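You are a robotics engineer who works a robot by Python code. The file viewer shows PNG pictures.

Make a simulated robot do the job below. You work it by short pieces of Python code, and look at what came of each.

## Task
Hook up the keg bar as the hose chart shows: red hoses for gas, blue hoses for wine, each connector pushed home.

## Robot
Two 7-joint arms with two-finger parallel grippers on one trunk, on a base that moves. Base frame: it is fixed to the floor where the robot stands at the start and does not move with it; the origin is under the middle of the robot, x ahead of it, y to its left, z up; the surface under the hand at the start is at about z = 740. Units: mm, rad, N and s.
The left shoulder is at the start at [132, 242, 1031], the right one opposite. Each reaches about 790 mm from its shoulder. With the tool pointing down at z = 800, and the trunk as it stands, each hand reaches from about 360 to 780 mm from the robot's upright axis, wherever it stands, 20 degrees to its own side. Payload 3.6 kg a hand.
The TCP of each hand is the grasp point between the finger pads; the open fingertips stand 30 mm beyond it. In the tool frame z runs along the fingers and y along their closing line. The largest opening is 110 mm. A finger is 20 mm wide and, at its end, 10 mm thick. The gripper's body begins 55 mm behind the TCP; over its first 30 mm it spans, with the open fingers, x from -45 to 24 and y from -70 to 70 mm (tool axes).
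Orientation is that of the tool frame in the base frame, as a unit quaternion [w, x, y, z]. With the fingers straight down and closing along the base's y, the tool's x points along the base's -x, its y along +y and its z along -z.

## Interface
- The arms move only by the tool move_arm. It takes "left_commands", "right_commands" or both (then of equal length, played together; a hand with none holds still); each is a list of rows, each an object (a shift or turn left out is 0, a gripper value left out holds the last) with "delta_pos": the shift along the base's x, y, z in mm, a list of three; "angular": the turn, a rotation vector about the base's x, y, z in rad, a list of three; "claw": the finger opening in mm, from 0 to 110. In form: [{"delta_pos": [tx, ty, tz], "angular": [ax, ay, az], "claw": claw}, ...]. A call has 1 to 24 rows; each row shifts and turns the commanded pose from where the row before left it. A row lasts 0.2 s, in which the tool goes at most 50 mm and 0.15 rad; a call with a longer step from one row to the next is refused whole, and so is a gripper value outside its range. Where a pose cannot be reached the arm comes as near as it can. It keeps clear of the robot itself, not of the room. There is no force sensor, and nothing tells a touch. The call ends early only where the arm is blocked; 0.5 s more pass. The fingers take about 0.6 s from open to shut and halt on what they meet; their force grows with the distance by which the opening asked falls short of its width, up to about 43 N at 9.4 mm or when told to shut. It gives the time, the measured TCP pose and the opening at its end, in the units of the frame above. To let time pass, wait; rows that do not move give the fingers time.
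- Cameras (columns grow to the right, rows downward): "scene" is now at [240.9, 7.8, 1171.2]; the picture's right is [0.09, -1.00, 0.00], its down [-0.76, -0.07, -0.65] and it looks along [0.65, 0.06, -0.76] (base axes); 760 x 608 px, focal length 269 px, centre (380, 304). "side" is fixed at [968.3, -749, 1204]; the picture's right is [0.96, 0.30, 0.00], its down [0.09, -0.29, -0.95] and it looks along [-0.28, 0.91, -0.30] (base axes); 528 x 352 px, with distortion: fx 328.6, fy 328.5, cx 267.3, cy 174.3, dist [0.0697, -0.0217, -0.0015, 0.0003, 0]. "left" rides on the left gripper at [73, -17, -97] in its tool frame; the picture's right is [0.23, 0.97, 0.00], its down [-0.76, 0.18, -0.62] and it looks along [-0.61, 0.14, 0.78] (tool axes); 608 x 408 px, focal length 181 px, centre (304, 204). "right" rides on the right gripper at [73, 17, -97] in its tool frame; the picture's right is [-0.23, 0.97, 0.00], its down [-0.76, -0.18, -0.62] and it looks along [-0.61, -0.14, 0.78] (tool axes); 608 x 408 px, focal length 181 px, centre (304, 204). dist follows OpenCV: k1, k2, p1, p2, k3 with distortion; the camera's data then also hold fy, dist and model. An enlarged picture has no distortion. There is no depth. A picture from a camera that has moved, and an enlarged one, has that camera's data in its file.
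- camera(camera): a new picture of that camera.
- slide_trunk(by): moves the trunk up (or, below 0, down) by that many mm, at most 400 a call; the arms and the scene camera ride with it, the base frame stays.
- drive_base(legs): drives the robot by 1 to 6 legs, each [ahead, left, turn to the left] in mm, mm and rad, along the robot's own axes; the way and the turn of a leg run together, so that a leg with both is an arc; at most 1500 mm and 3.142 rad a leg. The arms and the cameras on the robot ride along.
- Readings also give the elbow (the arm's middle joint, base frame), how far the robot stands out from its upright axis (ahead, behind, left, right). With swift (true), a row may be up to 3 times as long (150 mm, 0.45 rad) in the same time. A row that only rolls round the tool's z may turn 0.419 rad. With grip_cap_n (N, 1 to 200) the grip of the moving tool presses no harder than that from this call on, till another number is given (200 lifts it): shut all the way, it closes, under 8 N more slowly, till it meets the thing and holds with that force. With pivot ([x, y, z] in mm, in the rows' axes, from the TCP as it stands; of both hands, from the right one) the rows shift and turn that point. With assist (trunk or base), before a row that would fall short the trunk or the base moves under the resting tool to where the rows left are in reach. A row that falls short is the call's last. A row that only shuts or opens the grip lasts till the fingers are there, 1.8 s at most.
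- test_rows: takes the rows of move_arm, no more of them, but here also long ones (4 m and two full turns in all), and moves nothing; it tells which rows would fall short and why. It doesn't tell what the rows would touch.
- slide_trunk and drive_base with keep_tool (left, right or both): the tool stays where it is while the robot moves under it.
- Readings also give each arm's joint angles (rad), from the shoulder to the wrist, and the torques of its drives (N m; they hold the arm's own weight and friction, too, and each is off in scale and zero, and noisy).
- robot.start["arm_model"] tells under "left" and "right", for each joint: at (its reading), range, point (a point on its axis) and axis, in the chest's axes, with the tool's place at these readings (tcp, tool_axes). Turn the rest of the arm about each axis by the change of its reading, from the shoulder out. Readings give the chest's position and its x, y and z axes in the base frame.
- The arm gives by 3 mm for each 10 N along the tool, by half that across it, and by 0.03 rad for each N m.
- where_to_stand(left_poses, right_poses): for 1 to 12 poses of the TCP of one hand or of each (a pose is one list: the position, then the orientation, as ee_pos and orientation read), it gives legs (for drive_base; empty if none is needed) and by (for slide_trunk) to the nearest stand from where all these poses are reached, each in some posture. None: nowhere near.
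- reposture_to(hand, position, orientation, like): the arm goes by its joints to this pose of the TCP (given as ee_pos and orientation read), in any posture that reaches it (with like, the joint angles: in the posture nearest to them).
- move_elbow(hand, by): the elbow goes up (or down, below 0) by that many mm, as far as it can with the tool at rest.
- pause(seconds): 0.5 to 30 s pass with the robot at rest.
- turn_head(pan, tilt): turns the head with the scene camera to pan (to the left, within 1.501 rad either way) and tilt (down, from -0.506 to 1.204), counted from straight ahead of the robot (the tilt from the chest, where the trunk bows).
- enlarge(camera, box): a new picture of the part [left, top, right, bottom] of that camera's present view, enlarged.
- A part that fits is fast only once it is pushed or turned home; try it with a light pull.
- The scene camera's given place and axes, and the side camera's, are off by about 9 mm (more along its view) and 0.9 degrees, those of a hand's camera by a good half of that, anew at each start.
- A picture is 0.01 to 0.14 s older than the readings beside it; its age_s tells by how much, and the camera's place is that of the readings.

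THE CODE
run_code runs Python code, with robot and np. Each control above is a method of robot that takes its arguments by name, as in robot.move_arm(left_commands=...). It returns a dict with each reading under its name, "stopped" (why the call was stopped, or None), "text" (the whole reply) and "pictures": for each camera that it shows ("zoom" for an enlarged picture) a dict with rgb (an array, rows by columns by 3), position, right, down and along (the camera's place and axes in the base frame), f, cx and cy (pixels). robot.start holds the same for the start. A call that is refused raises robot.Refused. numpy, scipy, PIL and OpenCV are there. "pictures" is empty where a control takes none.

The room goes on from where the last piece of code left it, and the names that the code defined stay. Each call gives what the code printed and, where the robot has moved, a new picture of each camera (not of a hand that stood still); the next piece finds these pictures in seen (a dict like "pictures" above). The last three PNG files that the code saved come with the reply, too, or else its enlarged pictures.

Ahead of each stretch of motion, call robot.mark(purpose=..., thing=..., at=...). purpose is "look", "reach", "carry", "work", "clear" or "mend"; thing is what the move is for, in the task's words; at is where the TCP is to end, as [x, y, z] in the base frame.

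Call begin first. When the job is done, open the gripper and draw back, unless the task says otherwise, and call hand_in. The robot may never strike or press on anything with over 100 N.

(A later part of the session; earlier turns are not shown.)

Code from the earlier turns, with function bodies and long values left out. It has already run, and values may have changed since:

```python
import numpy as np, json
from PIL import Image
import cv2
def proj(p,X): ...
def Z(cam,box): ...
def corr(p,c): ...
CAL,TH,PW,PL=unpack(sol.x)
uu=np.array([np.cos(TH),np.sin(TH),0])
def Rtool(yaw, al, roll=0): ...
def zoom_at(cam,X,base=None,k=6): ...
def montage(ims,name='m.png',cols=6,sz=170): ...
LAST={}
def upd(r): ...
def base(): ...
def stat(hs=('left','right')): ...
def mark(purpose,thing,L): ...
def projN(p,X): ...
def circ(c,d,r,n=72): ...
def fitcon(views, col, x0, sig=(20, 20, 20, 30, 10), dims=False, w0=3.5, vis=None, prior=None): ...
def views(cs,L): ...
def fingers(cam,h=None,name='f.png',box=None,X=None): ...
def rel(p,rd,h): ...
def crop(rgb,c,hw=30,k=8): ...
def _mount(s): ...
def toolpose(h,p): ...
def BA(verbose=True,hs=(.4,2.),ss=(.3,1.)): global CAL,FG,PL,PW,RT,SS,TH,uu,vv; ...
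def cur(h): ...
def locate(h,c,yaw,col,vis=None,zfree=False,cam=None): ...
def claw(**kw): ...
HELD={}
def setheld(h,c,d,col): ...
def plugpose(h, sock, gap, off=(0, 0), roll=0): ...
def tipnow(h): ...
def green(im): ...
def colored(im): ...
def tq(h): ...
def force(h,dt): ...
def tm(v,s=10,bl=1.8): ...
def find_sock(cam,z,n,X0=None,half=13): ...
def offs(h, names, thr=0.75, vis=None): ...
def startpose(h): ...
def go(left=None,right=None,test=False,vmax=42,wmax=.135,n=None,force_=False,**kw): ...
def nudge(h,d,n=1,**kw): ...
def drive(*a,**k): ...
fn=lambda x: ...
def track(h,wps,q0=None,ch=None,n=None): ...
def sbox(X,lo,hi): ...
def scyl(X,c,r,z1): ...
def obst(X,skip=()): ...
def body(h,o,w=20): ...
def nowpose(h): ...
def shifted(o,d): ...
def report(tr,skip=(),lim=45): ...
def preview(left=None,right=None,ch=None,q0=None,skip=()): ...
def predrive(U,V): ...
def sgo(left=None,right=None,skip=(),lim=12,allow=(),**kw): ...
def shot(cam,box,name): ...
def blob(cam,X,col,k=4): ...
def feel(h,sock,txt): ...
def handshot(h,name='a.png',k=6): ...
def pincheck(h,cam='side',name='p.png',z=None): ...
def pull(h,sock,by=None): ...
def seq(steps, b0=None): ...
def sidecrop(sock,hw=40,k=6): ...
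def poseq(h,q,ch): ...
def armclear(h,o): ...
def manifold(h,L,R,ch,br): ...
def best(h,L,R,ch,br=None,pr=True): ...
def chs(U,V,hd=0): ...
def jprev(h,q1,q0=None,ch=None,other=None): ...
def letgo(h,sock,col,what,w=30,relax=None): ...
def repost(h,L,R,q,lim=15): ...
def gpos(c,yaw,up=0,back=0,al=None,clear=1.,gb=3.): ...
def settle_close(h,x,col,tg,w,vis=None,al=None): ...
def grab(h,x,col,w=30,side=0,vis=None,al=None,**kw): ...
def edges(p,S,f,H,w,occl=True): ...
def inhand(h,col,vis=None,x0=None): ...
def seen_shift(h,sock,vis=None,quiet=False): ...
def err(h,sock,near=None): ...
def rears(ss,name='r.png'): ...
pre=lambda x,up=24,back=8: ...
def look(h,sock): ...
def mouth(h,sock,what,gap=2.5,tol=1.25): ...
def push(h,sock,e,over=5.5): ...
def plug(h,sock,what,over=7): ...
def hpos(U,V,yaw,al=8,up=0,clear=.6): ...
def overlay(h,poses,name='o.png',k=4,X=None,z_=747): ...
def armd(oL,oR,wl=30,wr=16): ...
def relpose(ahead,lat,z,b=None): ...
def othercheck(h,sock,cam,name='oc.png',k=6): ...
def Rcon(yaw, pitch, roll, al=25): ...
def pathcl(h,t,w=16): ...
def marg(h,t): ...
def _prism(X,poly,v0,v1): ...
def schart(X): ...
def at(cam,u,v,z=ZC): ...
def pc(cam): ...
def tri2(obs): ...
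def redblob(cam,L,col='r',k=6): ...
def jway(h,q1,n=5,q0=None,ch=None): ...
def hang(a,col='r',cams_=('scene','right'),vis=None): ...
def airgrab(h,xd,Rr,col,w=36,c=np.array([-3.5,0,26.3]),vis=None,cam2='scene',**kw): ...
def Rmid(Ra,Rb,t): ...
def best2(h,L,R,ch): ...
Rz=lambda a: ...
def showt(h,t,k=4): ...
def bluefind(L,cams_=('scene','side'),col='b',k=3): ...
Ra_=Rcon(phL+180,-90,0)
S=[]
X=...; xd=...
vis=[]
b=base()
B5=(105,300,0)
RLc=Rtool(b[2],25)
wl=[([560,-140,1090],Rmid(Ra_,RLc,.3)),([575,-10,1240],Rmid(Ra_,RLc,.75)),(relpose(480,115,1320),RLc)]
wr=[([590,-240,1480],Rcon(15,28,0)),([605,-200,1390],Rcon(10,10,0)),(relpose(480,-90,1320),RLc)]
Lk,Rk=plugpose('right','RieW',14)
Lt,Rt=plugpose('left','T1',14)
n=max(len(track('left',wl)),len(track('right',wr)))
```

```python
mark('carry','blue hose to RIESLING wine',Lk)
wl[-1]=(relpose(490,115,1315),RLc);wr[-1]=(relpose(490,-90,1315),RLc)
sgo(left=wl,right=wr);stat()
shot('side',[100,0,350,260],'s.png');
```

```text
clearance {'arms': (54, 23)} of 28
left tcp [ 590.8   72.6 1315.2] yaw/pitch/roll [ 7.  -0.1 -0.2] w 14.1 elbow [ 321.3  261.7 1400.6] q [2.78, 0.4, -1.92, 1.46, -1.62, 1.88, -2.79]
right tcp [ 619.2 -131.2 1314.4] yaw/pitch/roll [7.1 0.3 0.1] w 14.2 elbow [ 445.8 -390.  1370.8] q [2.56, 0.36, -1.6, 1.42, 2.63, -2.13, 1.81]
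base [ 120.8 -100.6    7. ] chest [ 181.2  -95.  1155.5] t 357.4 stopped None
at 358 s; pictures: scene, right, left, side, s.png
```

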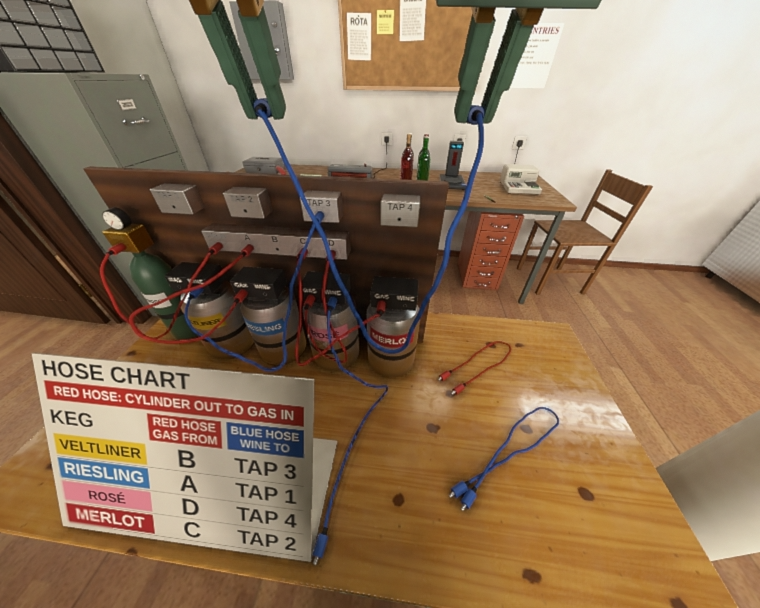

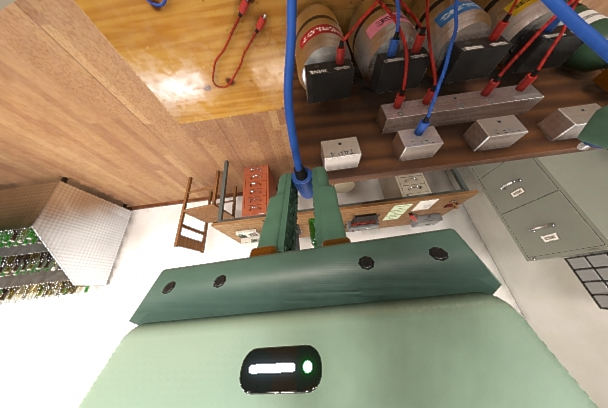

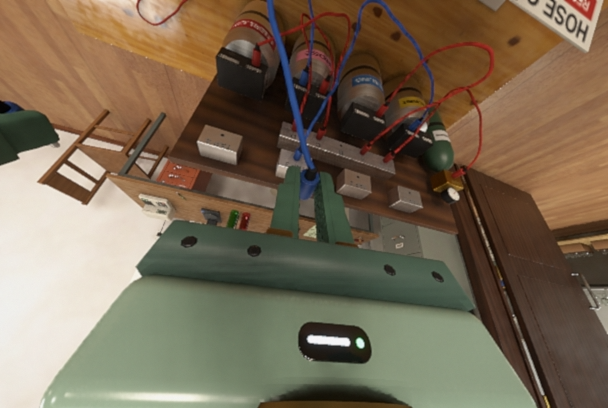

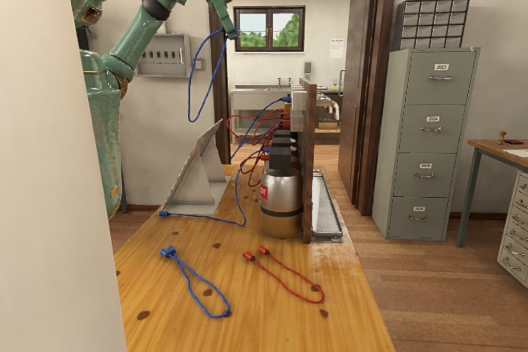

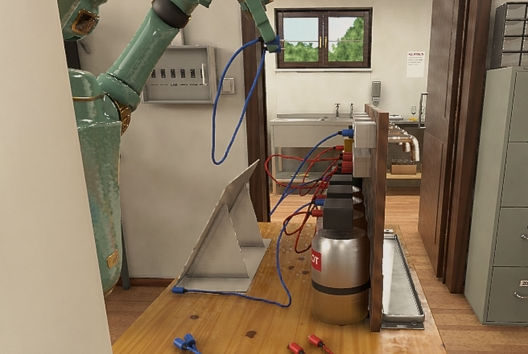

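```python
lb=tri2([('scene',393,351),('side',192,122)]);print(lb);assert lb[2]>1025
drive(*B5);stat()
shot('scene',[200,170,620,420],'c.png');shot('side',[200,60,320,230],'s.png');
```

```text
[ 505.   -67.5 1066.9]
left tcp [ 594.5  418.6 1316.4] yaw/pitch/roll [-0.4 -0.2 -0.2] w 14.1 elbow [ 349.1  640.  1404.7] q [2.77, 0.4, -1.92, 1.45, -1.62, 1.88, -2.79]
right tcp [ 595.1  215.  1315. ] yaw/pitch/roll [-0.2  0.4  0.1] w 14.2 elbow [ 390.6  -20.6 1369.8] q [2.56, 0.36, -1.6, 1.42, 2.63, -2.13, 1.81]
base [101.3 304.   -0.4] chest [ 165.5  303.5 1156.5] t 360.2 stopped None
at 360 s; pictures: scene, right, left, side, c.png, s.png
```

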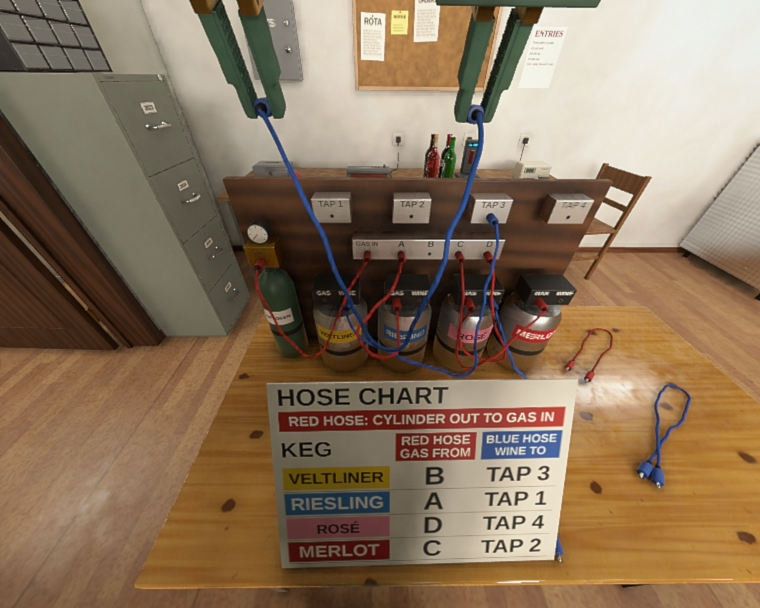

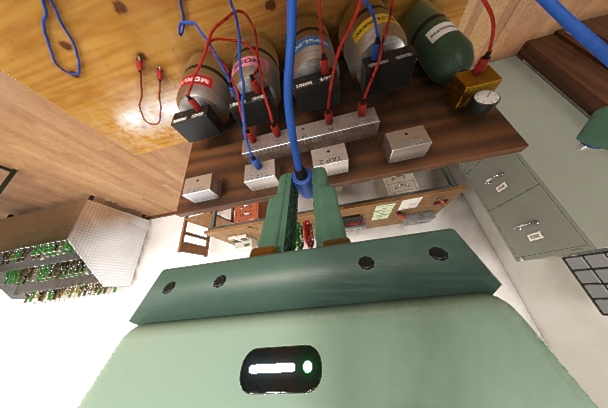

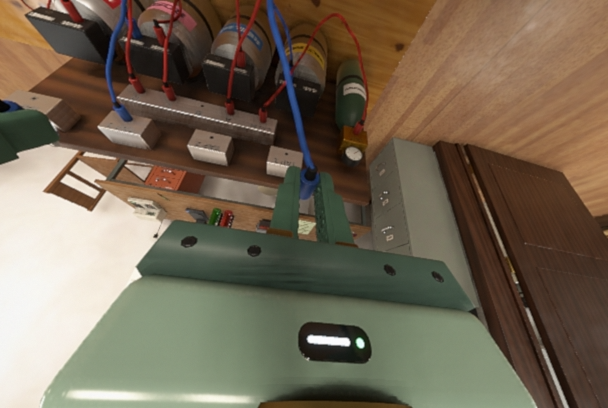

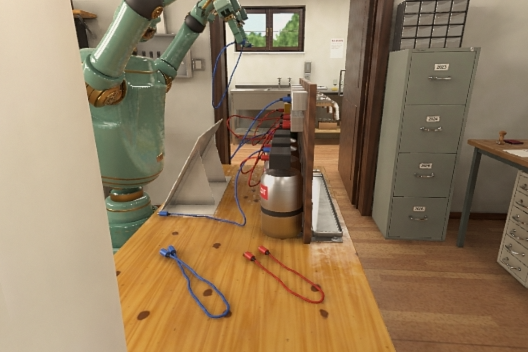

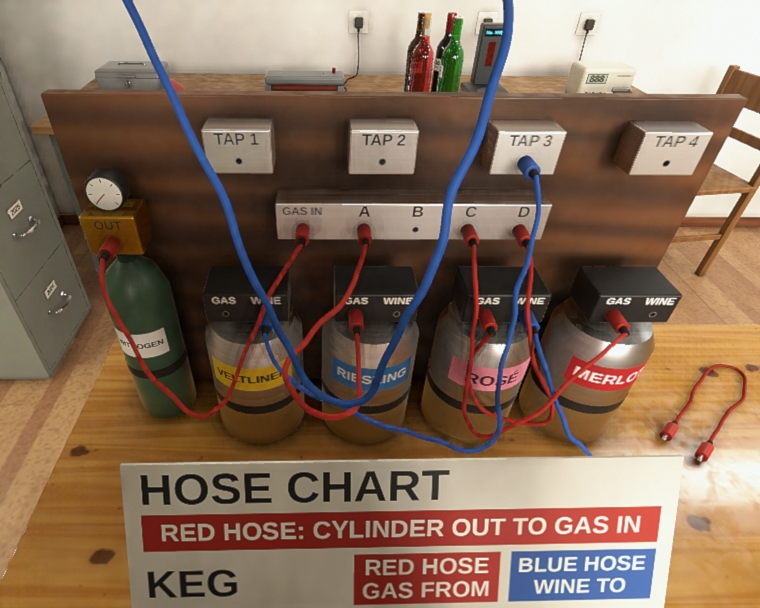

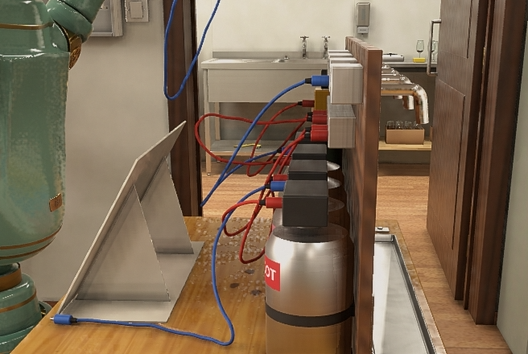

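```python
sgo(left=[([690,420,1290],Rt),([700,410,1185],Rt)],right=[([680,212,1270],Rk),(Lk+[8,-5,80],Rk),(Lk+[2,-1,20],Rk),(Lk,Rk)],skip=('RieW',),vmax=32)
IH=look('right','RieW');stat();othercheck('right','RieW','left')
```

```text
clearance {'arms': (65, 0), ('right', 'keg'): (29, 'finger', 17), ('right', 'plugs'): (23, 'finger', 19), ('right', 'chart'): (35, 'cam', 19)} of 20
right in hand [-2.77, -0.25, 29.51] tilt 25.1 skew 2.0
  (RieW 0.45); (B 0.40); VelG 0.91 [1.3 0.6] -> [-0.3  0.6  0.5]
tip - socket [-11.8  -1.8  -0.2]
px/mm 13.147572117259319
left tcp [ 698.6  409.1 1187. ] yaw/pitch/roll [ 0.2 -0.  -0.2] w 14.1 elbow [ 427.7  624.7 1337.4] q [2.44, 0.35, -1.97, 1.39, -1.74, 1.58, -2.64]
right tcp [667.2 219.6 984.9] yaw/pitch/roll [-0.1 -0.1  0. ] w 14.2 elbow [ 476.5  -46.4 1190.5] q [1.9, 0.44, -1.74, 1.74, 1.73, -1.59, 1.83]
base [101.3 303.6  -0.4] chest [ 166.4  301.7 1155.3] t 363.8 stopped None
at 366 s; pictures: scene, right, left, side, m.png, p.png, oc.png
```

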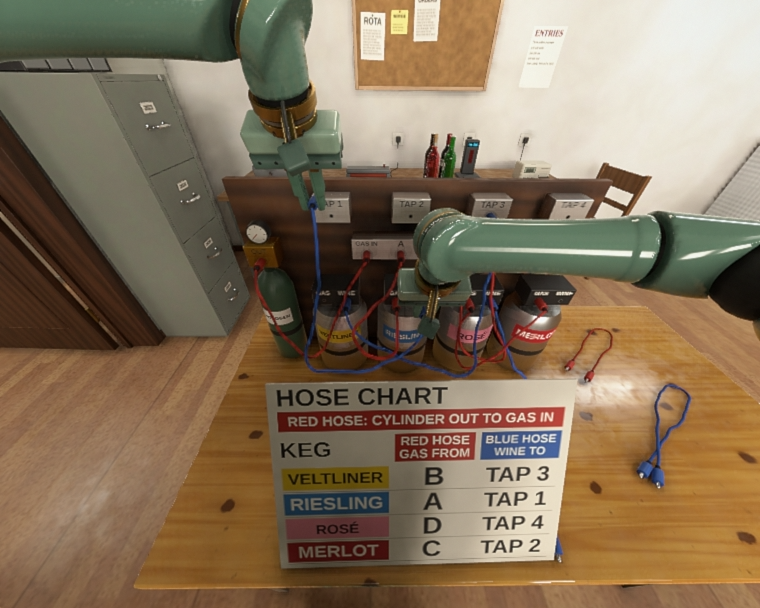

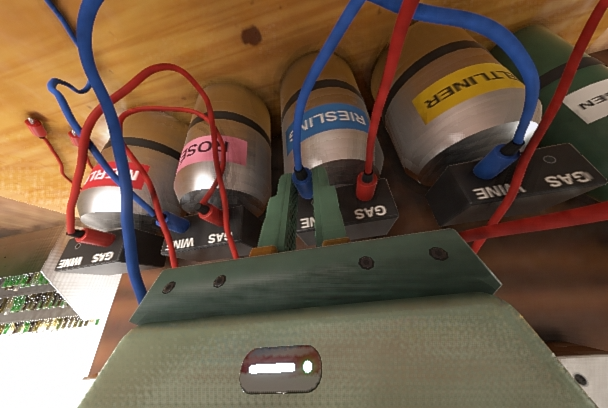

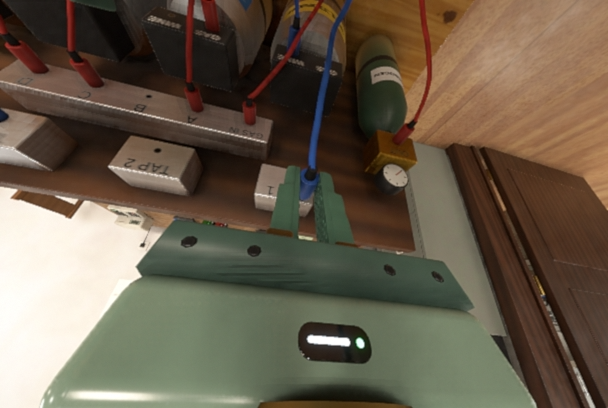

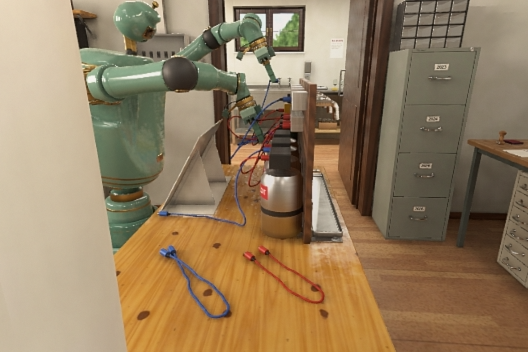

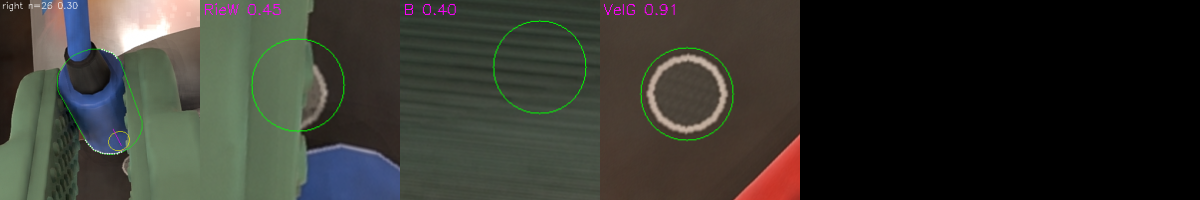

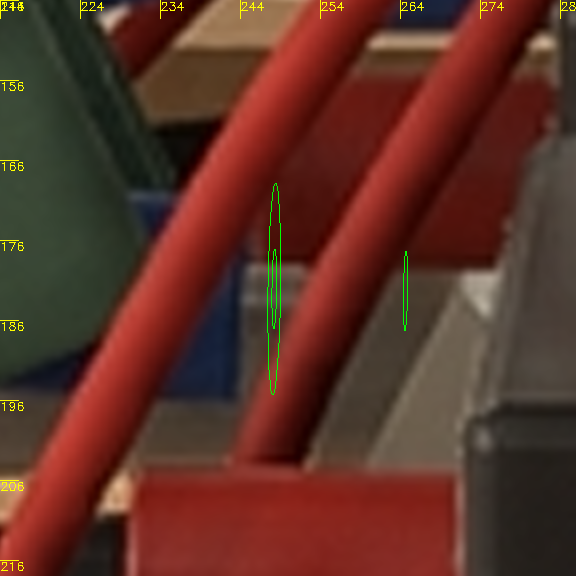

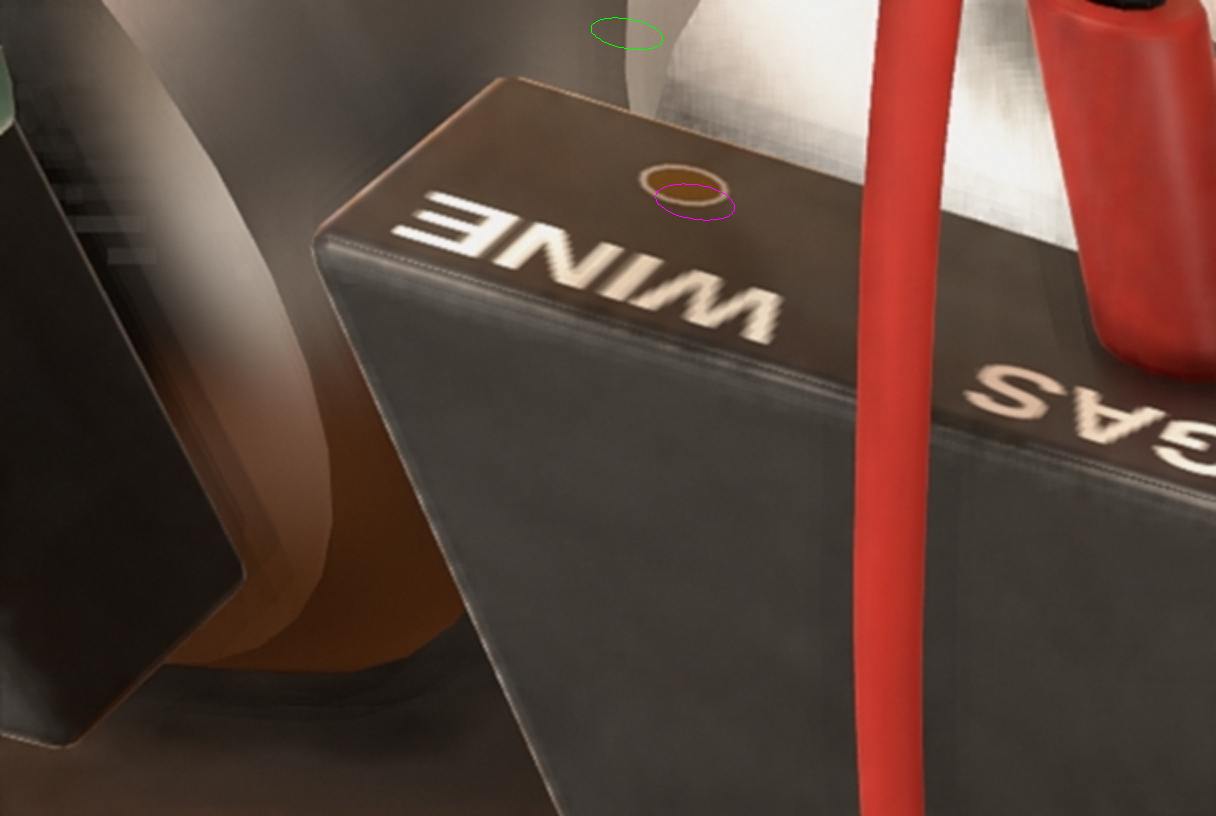

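```python
e=mouth('right','RieW','blue hose into RIESLING wine',gap=3)
def mouthshot(h,sock,name='a.png'):
    H=HELD[h];P,R=cur(h);c=P+R@H['c'];d=R@H['d'];z=zoom_at(h,c+d*16,k=6);p=corr(z,CAL[h]);uv=proj(p,c+d*16);s=5;hw=70
    M=np.array([[s,0,s*(hw-uv[0])],[0,s,s*(hw-uv[1])]]);im=cv2.warpAffine(np.ascontiguousarray(z['rgb']),M,(2*hw*s,2*hw*s),flags=cv2.INTER_CUBIC)
    im=np.clip(255*(im/255.)**.7,0,255).astype(np.uint8);tf=lambda X:np.round((projN(p,X)-uv+hw)*s).astype(np.int32)
    gap=(PW[sock]-c)@uu/(d@uu)
    cv2.polylines(im,[tf(circ(c+d*13,d,8))],True,(0,255,0),1);cv2.polylines(im,[tf(circ(c+d*gap,uu,4.1))],True,(255,255,0),1);cv2.polylines(im,[tf(circ(PW[sock],uu,4.1))],True,(255,0,255),1)
    Image.fromarray(im).save(name)
mouthshot('right','RieW');pincheck('right')
```

```text
  (RieW 0.14); (B 0.00); VelG 0.88 [-0.5  1.4] -> [0.3 0.1 0.7]
right RieW tip - socket [-1.4 -1.7 -0.5]
  (RieW 0.21); (B 0.20); VelG 0.90 [-0.9  0.8] -> [ 0.3 -0.2  0.3]
right RieW tip - socket [-1.5 -1.1 -0. ]
px/mm 13.15379515459224
at 367 s; pictures: scene, right, side, a.png, p.png
```

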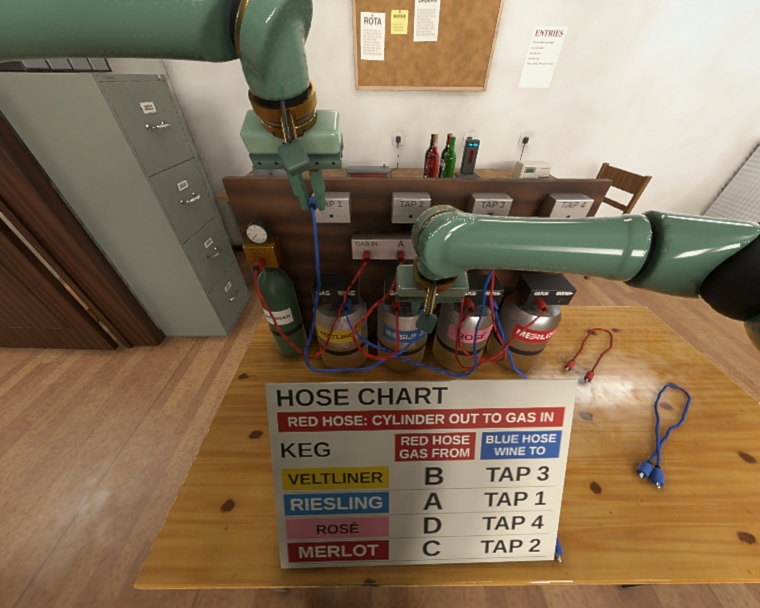

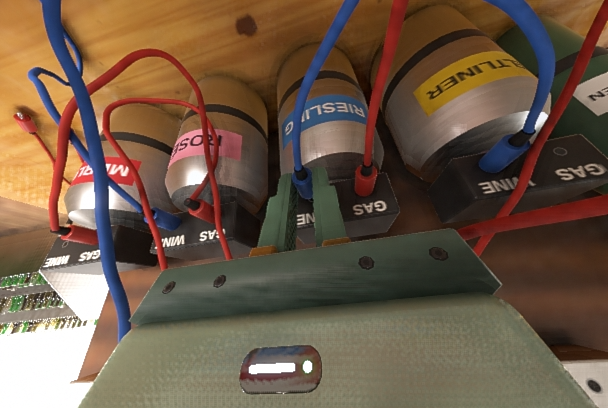

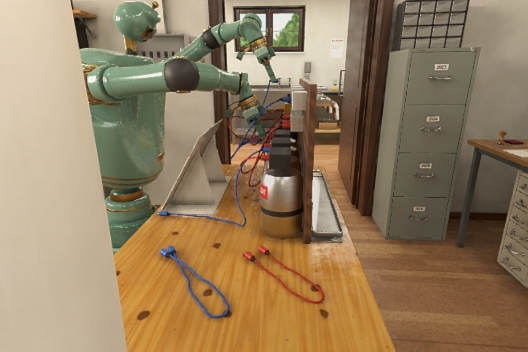

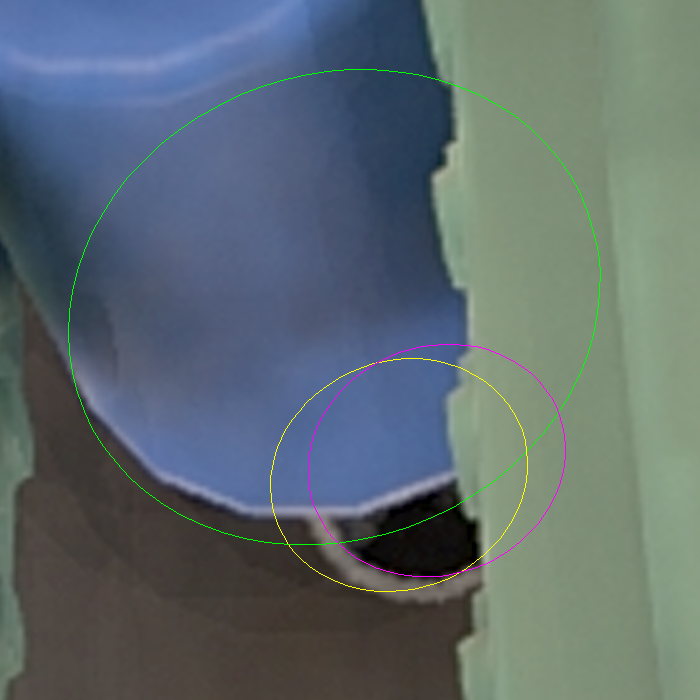

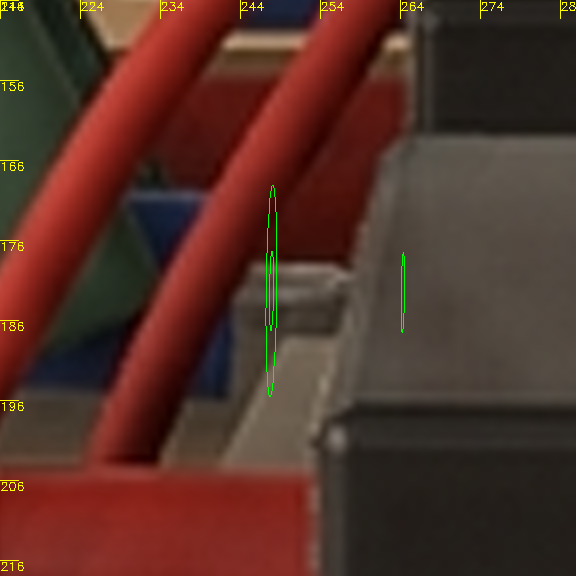

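```python
H=HELD['right'];H['c']=H['c']-2*H['d']
def finish(h,sock,e,over=7):
    z0=handshot(h,'a.png');d,F=push(h,sock,np.array(e,float),over=over)
    if d[0]>8 and F[0]<11: nudge(h,[2,0,0]);d,F=feel(h,sock,'more')
    z1=handshot(h,'a.png');c=cv2.resize(sidecrop(sock),(408,408))
    Image.fromarray(np.hstack([z0['rgb'][:,100:500],z1['rgb'][:,100:500],c])).save('a.png');return d,F
d,F=finish('right','RieW',[-3.8,-1.7,-.5],over=7)
othercheck('right','RieW','left')
```

```text
push tip [10.9 -0.1  0.4] force [13.1  1.7  0.7]
at 368 s; pictures: scene, right, side, a.png, oc.png
```

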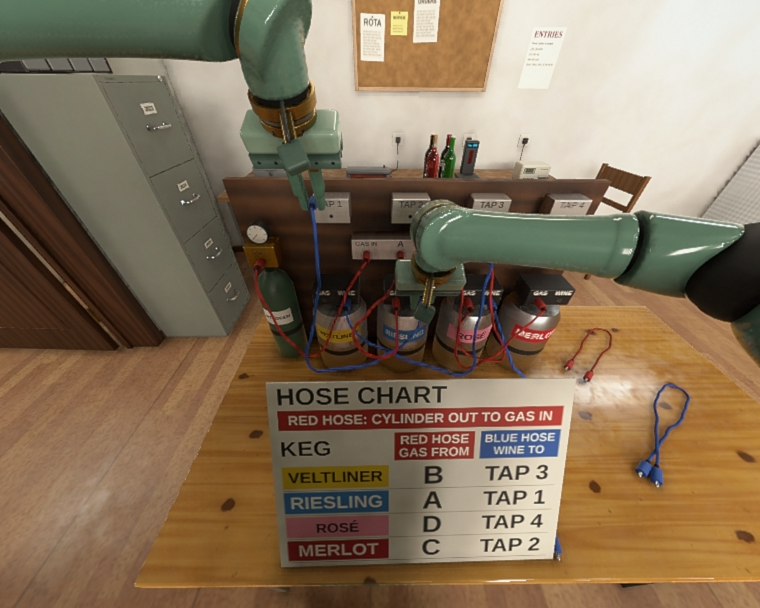

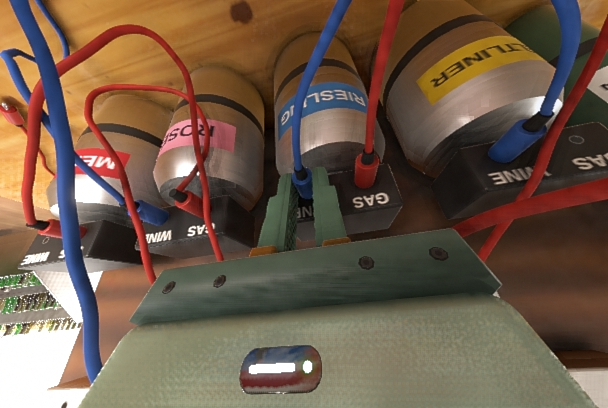

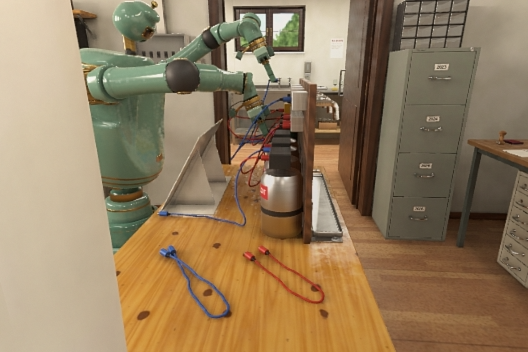

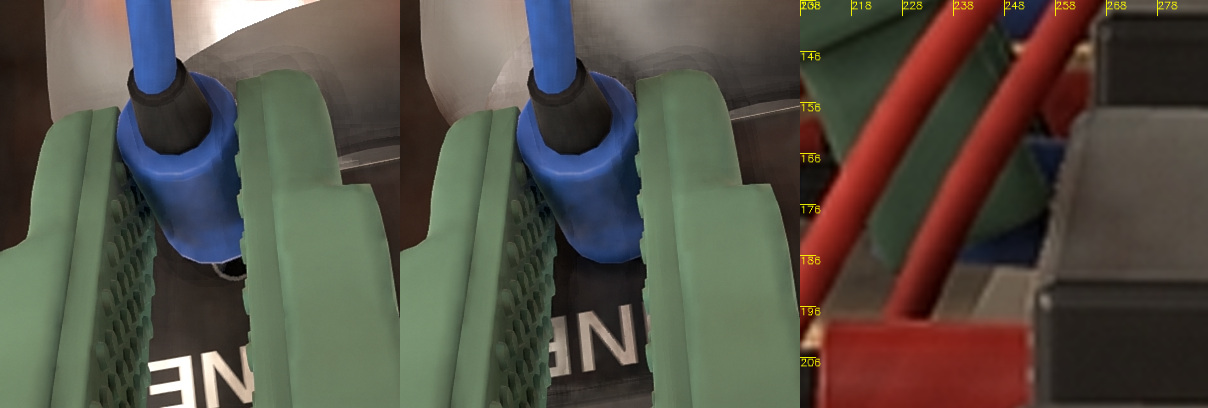

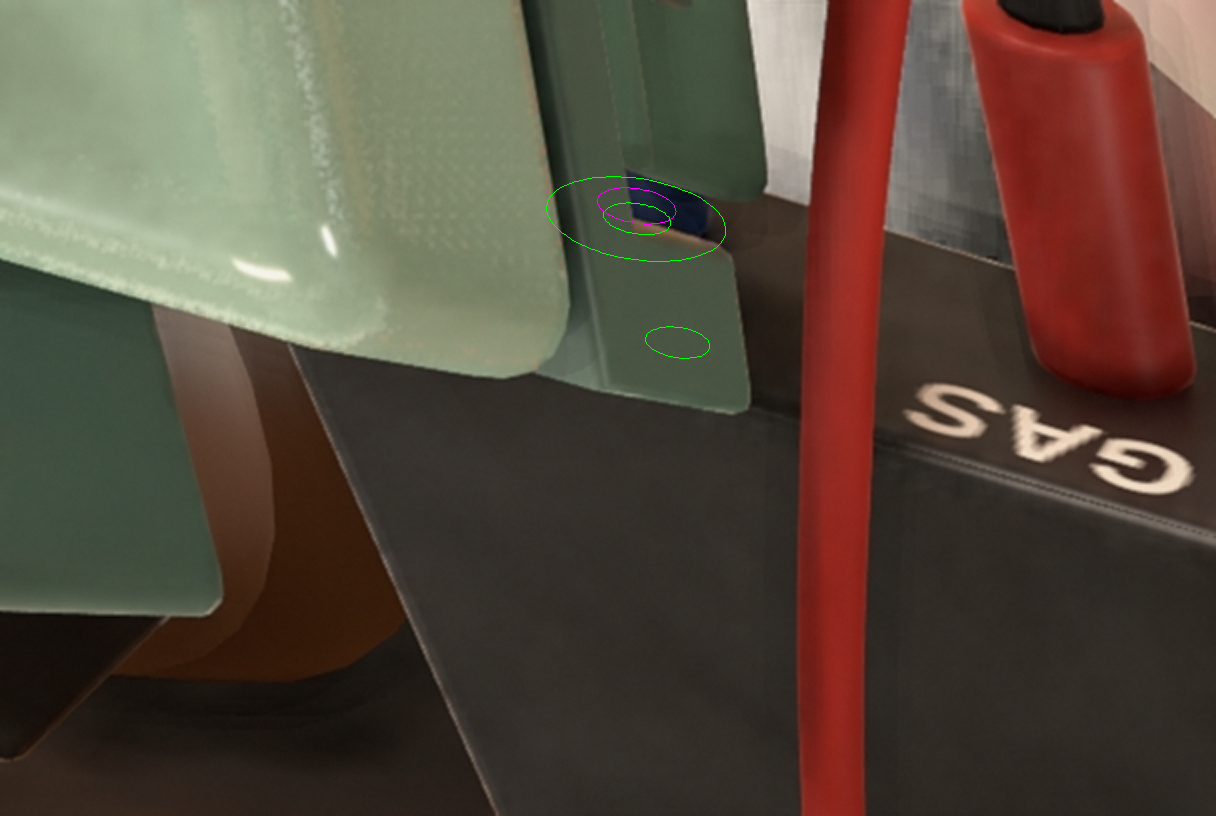

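```python
L0=letgo('right','RieW','b','blue hose in RIESLING wine',w=30)
Lt,Rt=plugpose('left','T1',14)
mark('carry','blue hose to TAP 1',Lt)
sgo(right=[(L0+[-20,0,48],None),([645,212,1110],None),([630,185,1200],None)],left=[(Lt+[-12,4,14],Rt),(Lt,Rt)],skip=('RieW','T1'),vmax=34)
IH=look('left','T1');stat();rears(['RieW','RieG','A'])
```

```text
clearance {('right', 'keg'): (12, 'finger', 0), ('right', 'plugs'): (17, 'finger', 0), 'arms': (51, 5), ('left', 'tap'): (32, 'finger', 11)} of 12
left in hand [-3.74, -0.23, 26.59] tilt 25.0 skew -0.0
  T1 0.87 [ 0.  -1.1]; T2 0.99 [-0.3 -0.6]; VelG 0.95 [-0.1 -1.5]; B 0.98 [-0.5 -0.7] -> [-0.4 -0.1 -0.8]
tip - socket [-12.4  -0.2  -0. ]
px/mm 12.019590010950525
left tcp [ 727.1  394.1 1137.8] yaw/pitch/roll [ 0.2 -0.  -0.2] w 14.1 elbow [ 449.1  607.1 1311.7] q [2.33, 0.29, -1.98, 1.32, -1.77, 1.49, -2.6]
right tcp [ 629.7  184.2 1199.9] yaw/pitch/roll [ 0.2 -0.1  0. ] w 30.3 elbow [ 425.9  -71.4 1306.1] q [2.32, 0.52, -1.61, 1.69, 2.32, -1.93, 1.78]
base [101.3 303.6  -0.4] chest [ 165.5  301.5 1157. ] t 371.3 stopped None
at 371 s; pictures: scene, right, left, side, m.png, p.png, r.png
```

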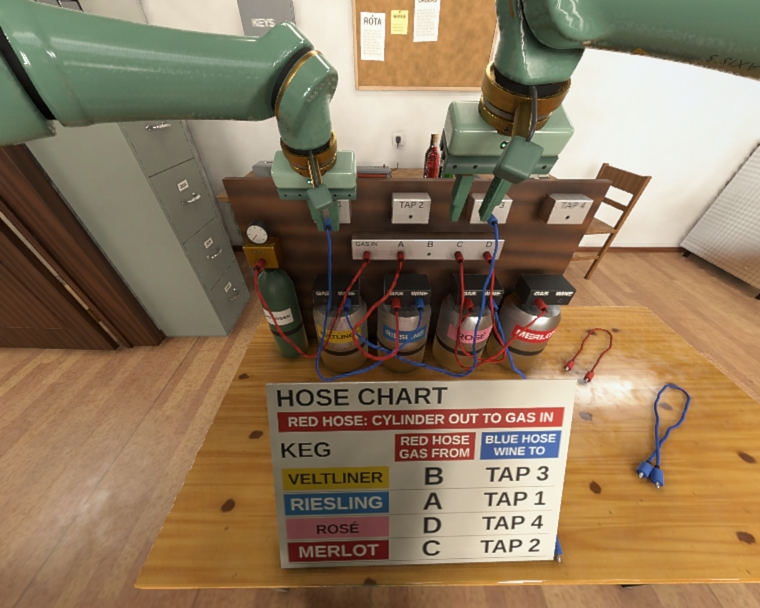

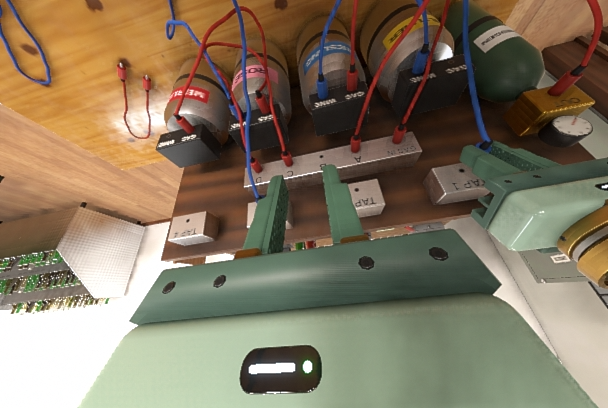

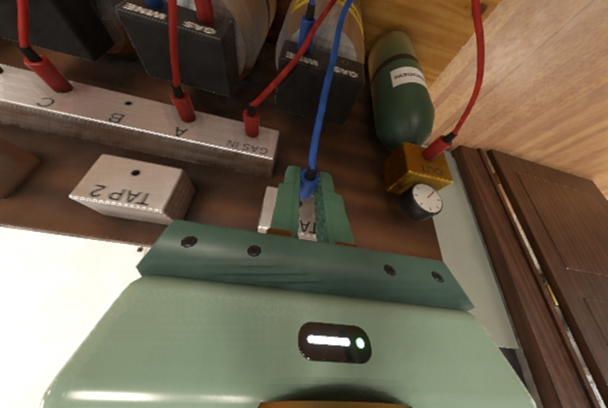

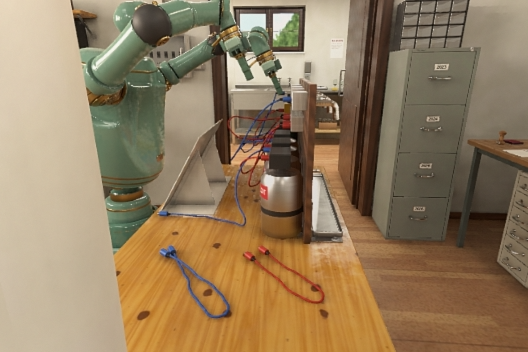

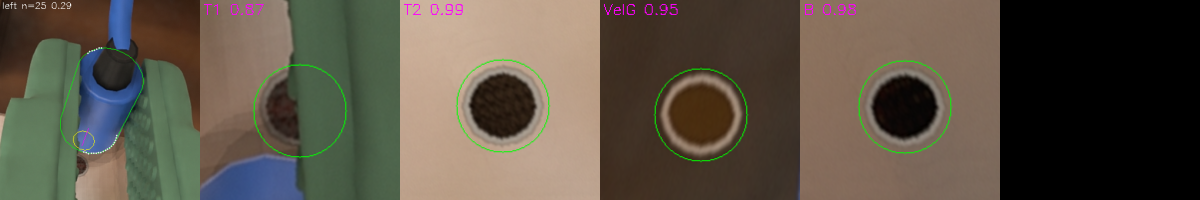

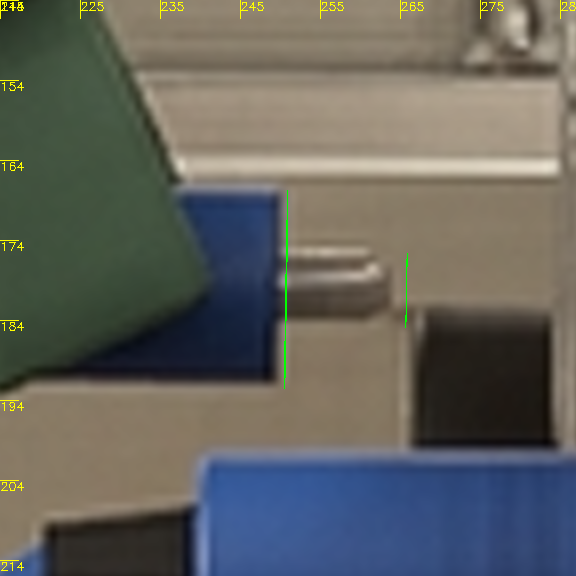

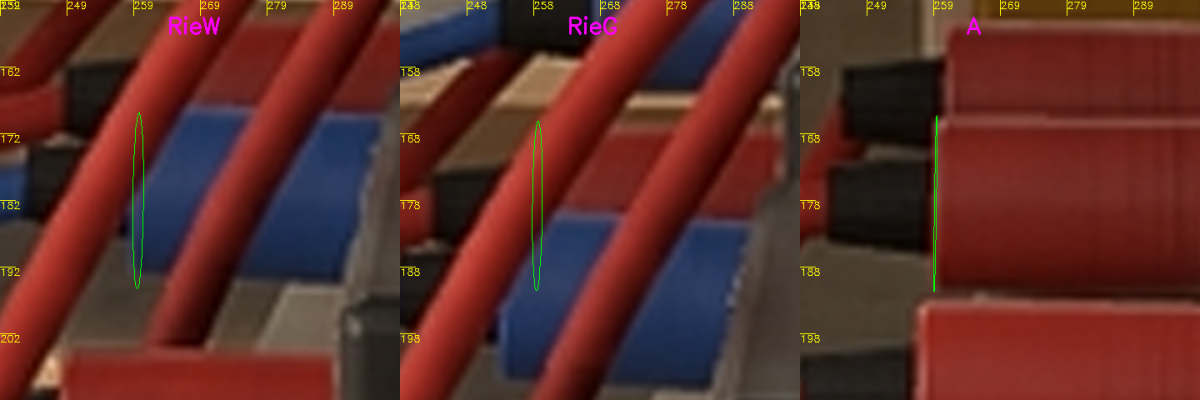

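```python
def seat(socks_,cam,name='seat.png',k=6,sz=400):
    ims=[]
    for s in socks_:
        z=zoom_at(cam,PW[s]-13*uu,k=k);p=corr(z,CAL[cam]);uv=proj(p,PW[s]-13*uu);dist=(PW[s]-p['position'])@p['along'];sc=sz/(52*p['f']/dist)
        M=np.array([[sc,0,sz/2-sc*uv[0]],[0,sc,sz/2-sc*uv[1]]]);im=cv2.warpAffine(np.ascontiguousarray(z['rgb']),M,(sz,sz),flags=cv2.INTER_CUBIC);im=np.clip(255*(im/255.)**.7,0,255).astype(np.uint8)
        for a_ in(0,26): cv2.polylines(im,[np.round((projN(p,circ(PW[s]-a_*uu,uu,8))-uv)*sc+sz/2).astype(np.int32)],True,(0,255,0),1)
        cv2.putText(im,s+' '+cam,(5,22),0,.7,(255,0,255),2);ims.append(im)
    montage(ims,name,cols=min(3,len(ims)),sz=sz)
seat(['RieW','RieG','VelW'],'right');seat(['RieW','RieG','VelW'],'scene','seat2.png')
```

```text
at 371 s; pictures: seat.png, seat2.png
```

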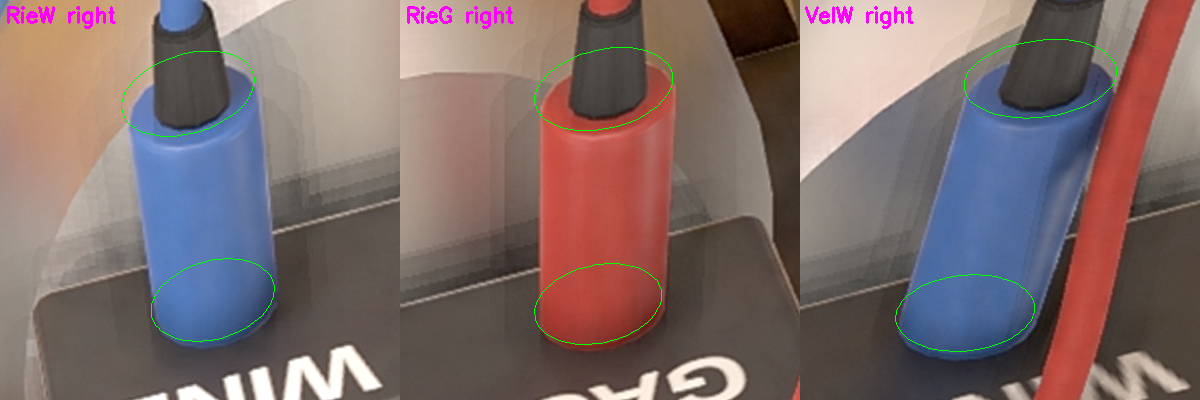

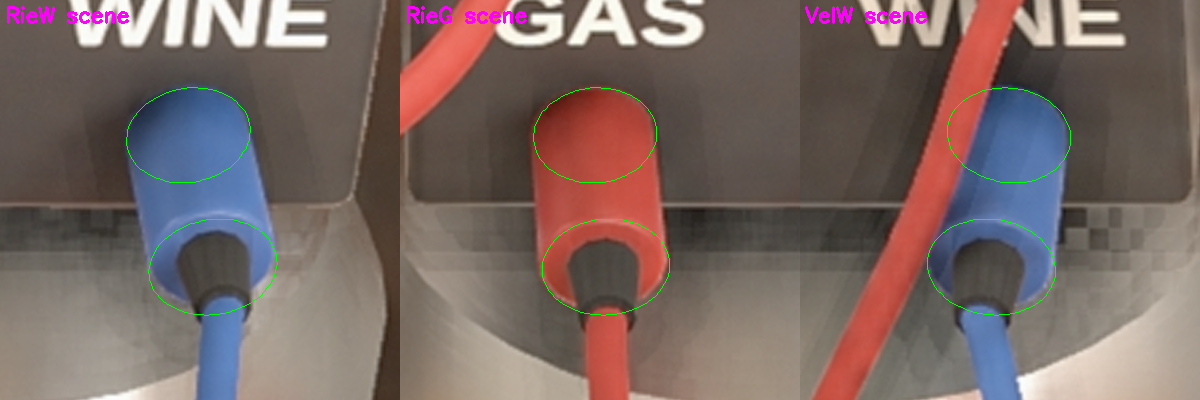

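```python
d,F=plug('left','T1','blue hose into TAP 1',over=7.5)
```

```text
(T1 0.78); T2 0.99 [0.2 0. ]; VelG 0.95 [ 0.1 -0.7]; B 0.98 [0.2 0.1] -> [-0.1  0.1 -0.1]
left T1 tip - socket [-2.7  0.9  0.6]
push tip [ 9.8 -0.3  0.6] force [15.1 -1.3  1.6]
at 373 s; pictures: scene, left, side, a.png
```

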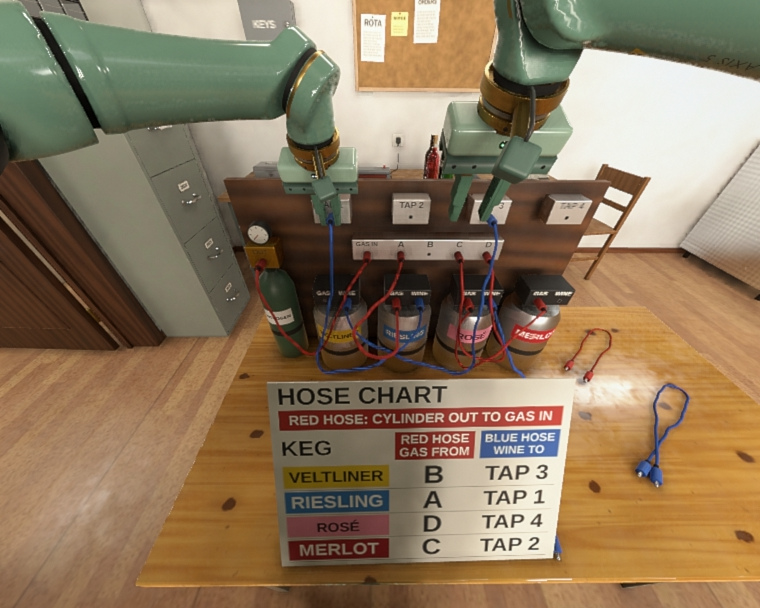

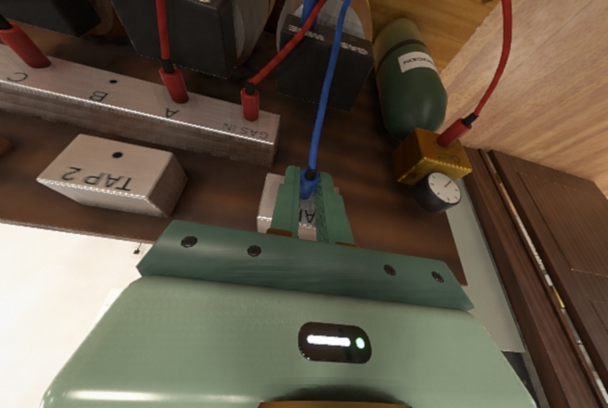

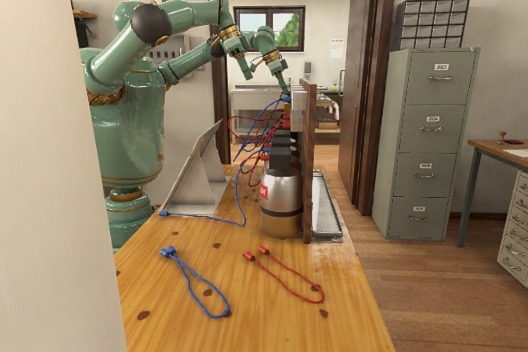

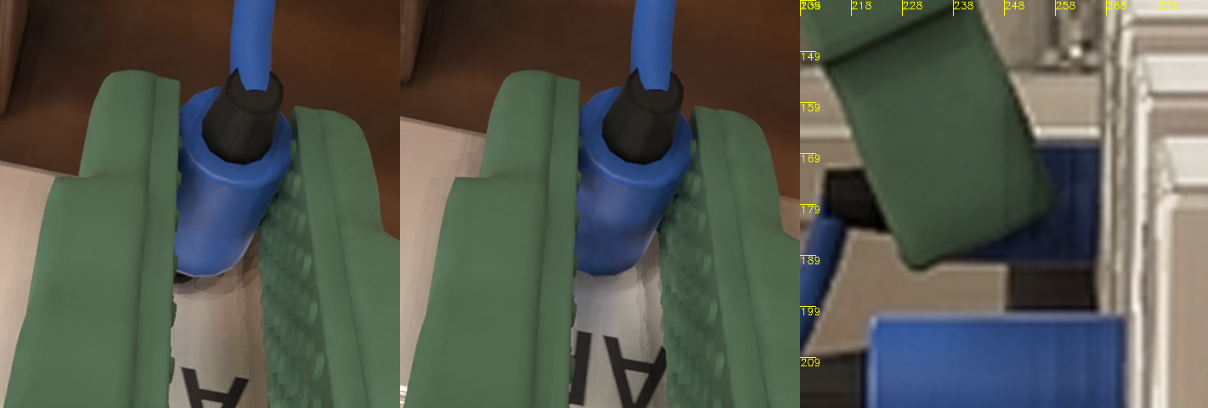

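```python
b=base();B4=(122,-100,7)
L0=letgo('left','T1','b','blue hose in TAP 1',w=32)
RLw=Rmid(Rtool(b[2],25),Rz(b[2]-B4[2])@Ra_,.5)
sgo(left=[(L0+[-22,0,48],None),([640,420,1225],Rmid(Rt,RLw,.4),38),(relpose(450,150,1215),RLw,38)],right=[(relpose(520,-130,1200),Rtool(55,25),28)],skip=('T1',))
stat();rears(['T1'])
HV={}
for nm,cam,box in(('sc','scene',[230,190,480,390]),('sd','side',[205,80,310,190]),('r','right',[150,0,608,260]),('l','left',[0,0,608,260])):
    z=Z(cam,box);HV[nm]=(corr(z,CAL[cam]),z['rgb'])
Image.fromarray(HV['sc'][1]).save('h1.png');Image.fromarray(HV['sd'][1]).save('h2.png')
```

```text
clearance {('left', 'tap'): (12, 'finger', 0)} of 17
left tcp [ 552.5  449.8 1216.9] yaw/pitch/roll [ 19.9 -43.  -14.8] w 37.2 elbow [ 381.4  727.2 1316. ] q [2.46, 0.71, -1.83, 1.6, -1.26, 1.88, -2.27]
right tcp [ 619.4  171.1 1200.2] yaw/pitch/roll [55.3  0.2 -0.1] w 28.4 elbow [ 430.4 -108.8 1238.7] q [2.04, 0.66, -1.26, 1.66, 2.44, -1.94, 0.75]
base [101.3 303.6  -0.4] chest [ 165.5  303.1 1157.7] t 376.9 stopped None
at 377 s; pictures: scene, right, left, side, r.png, h1.png, h2.png
```

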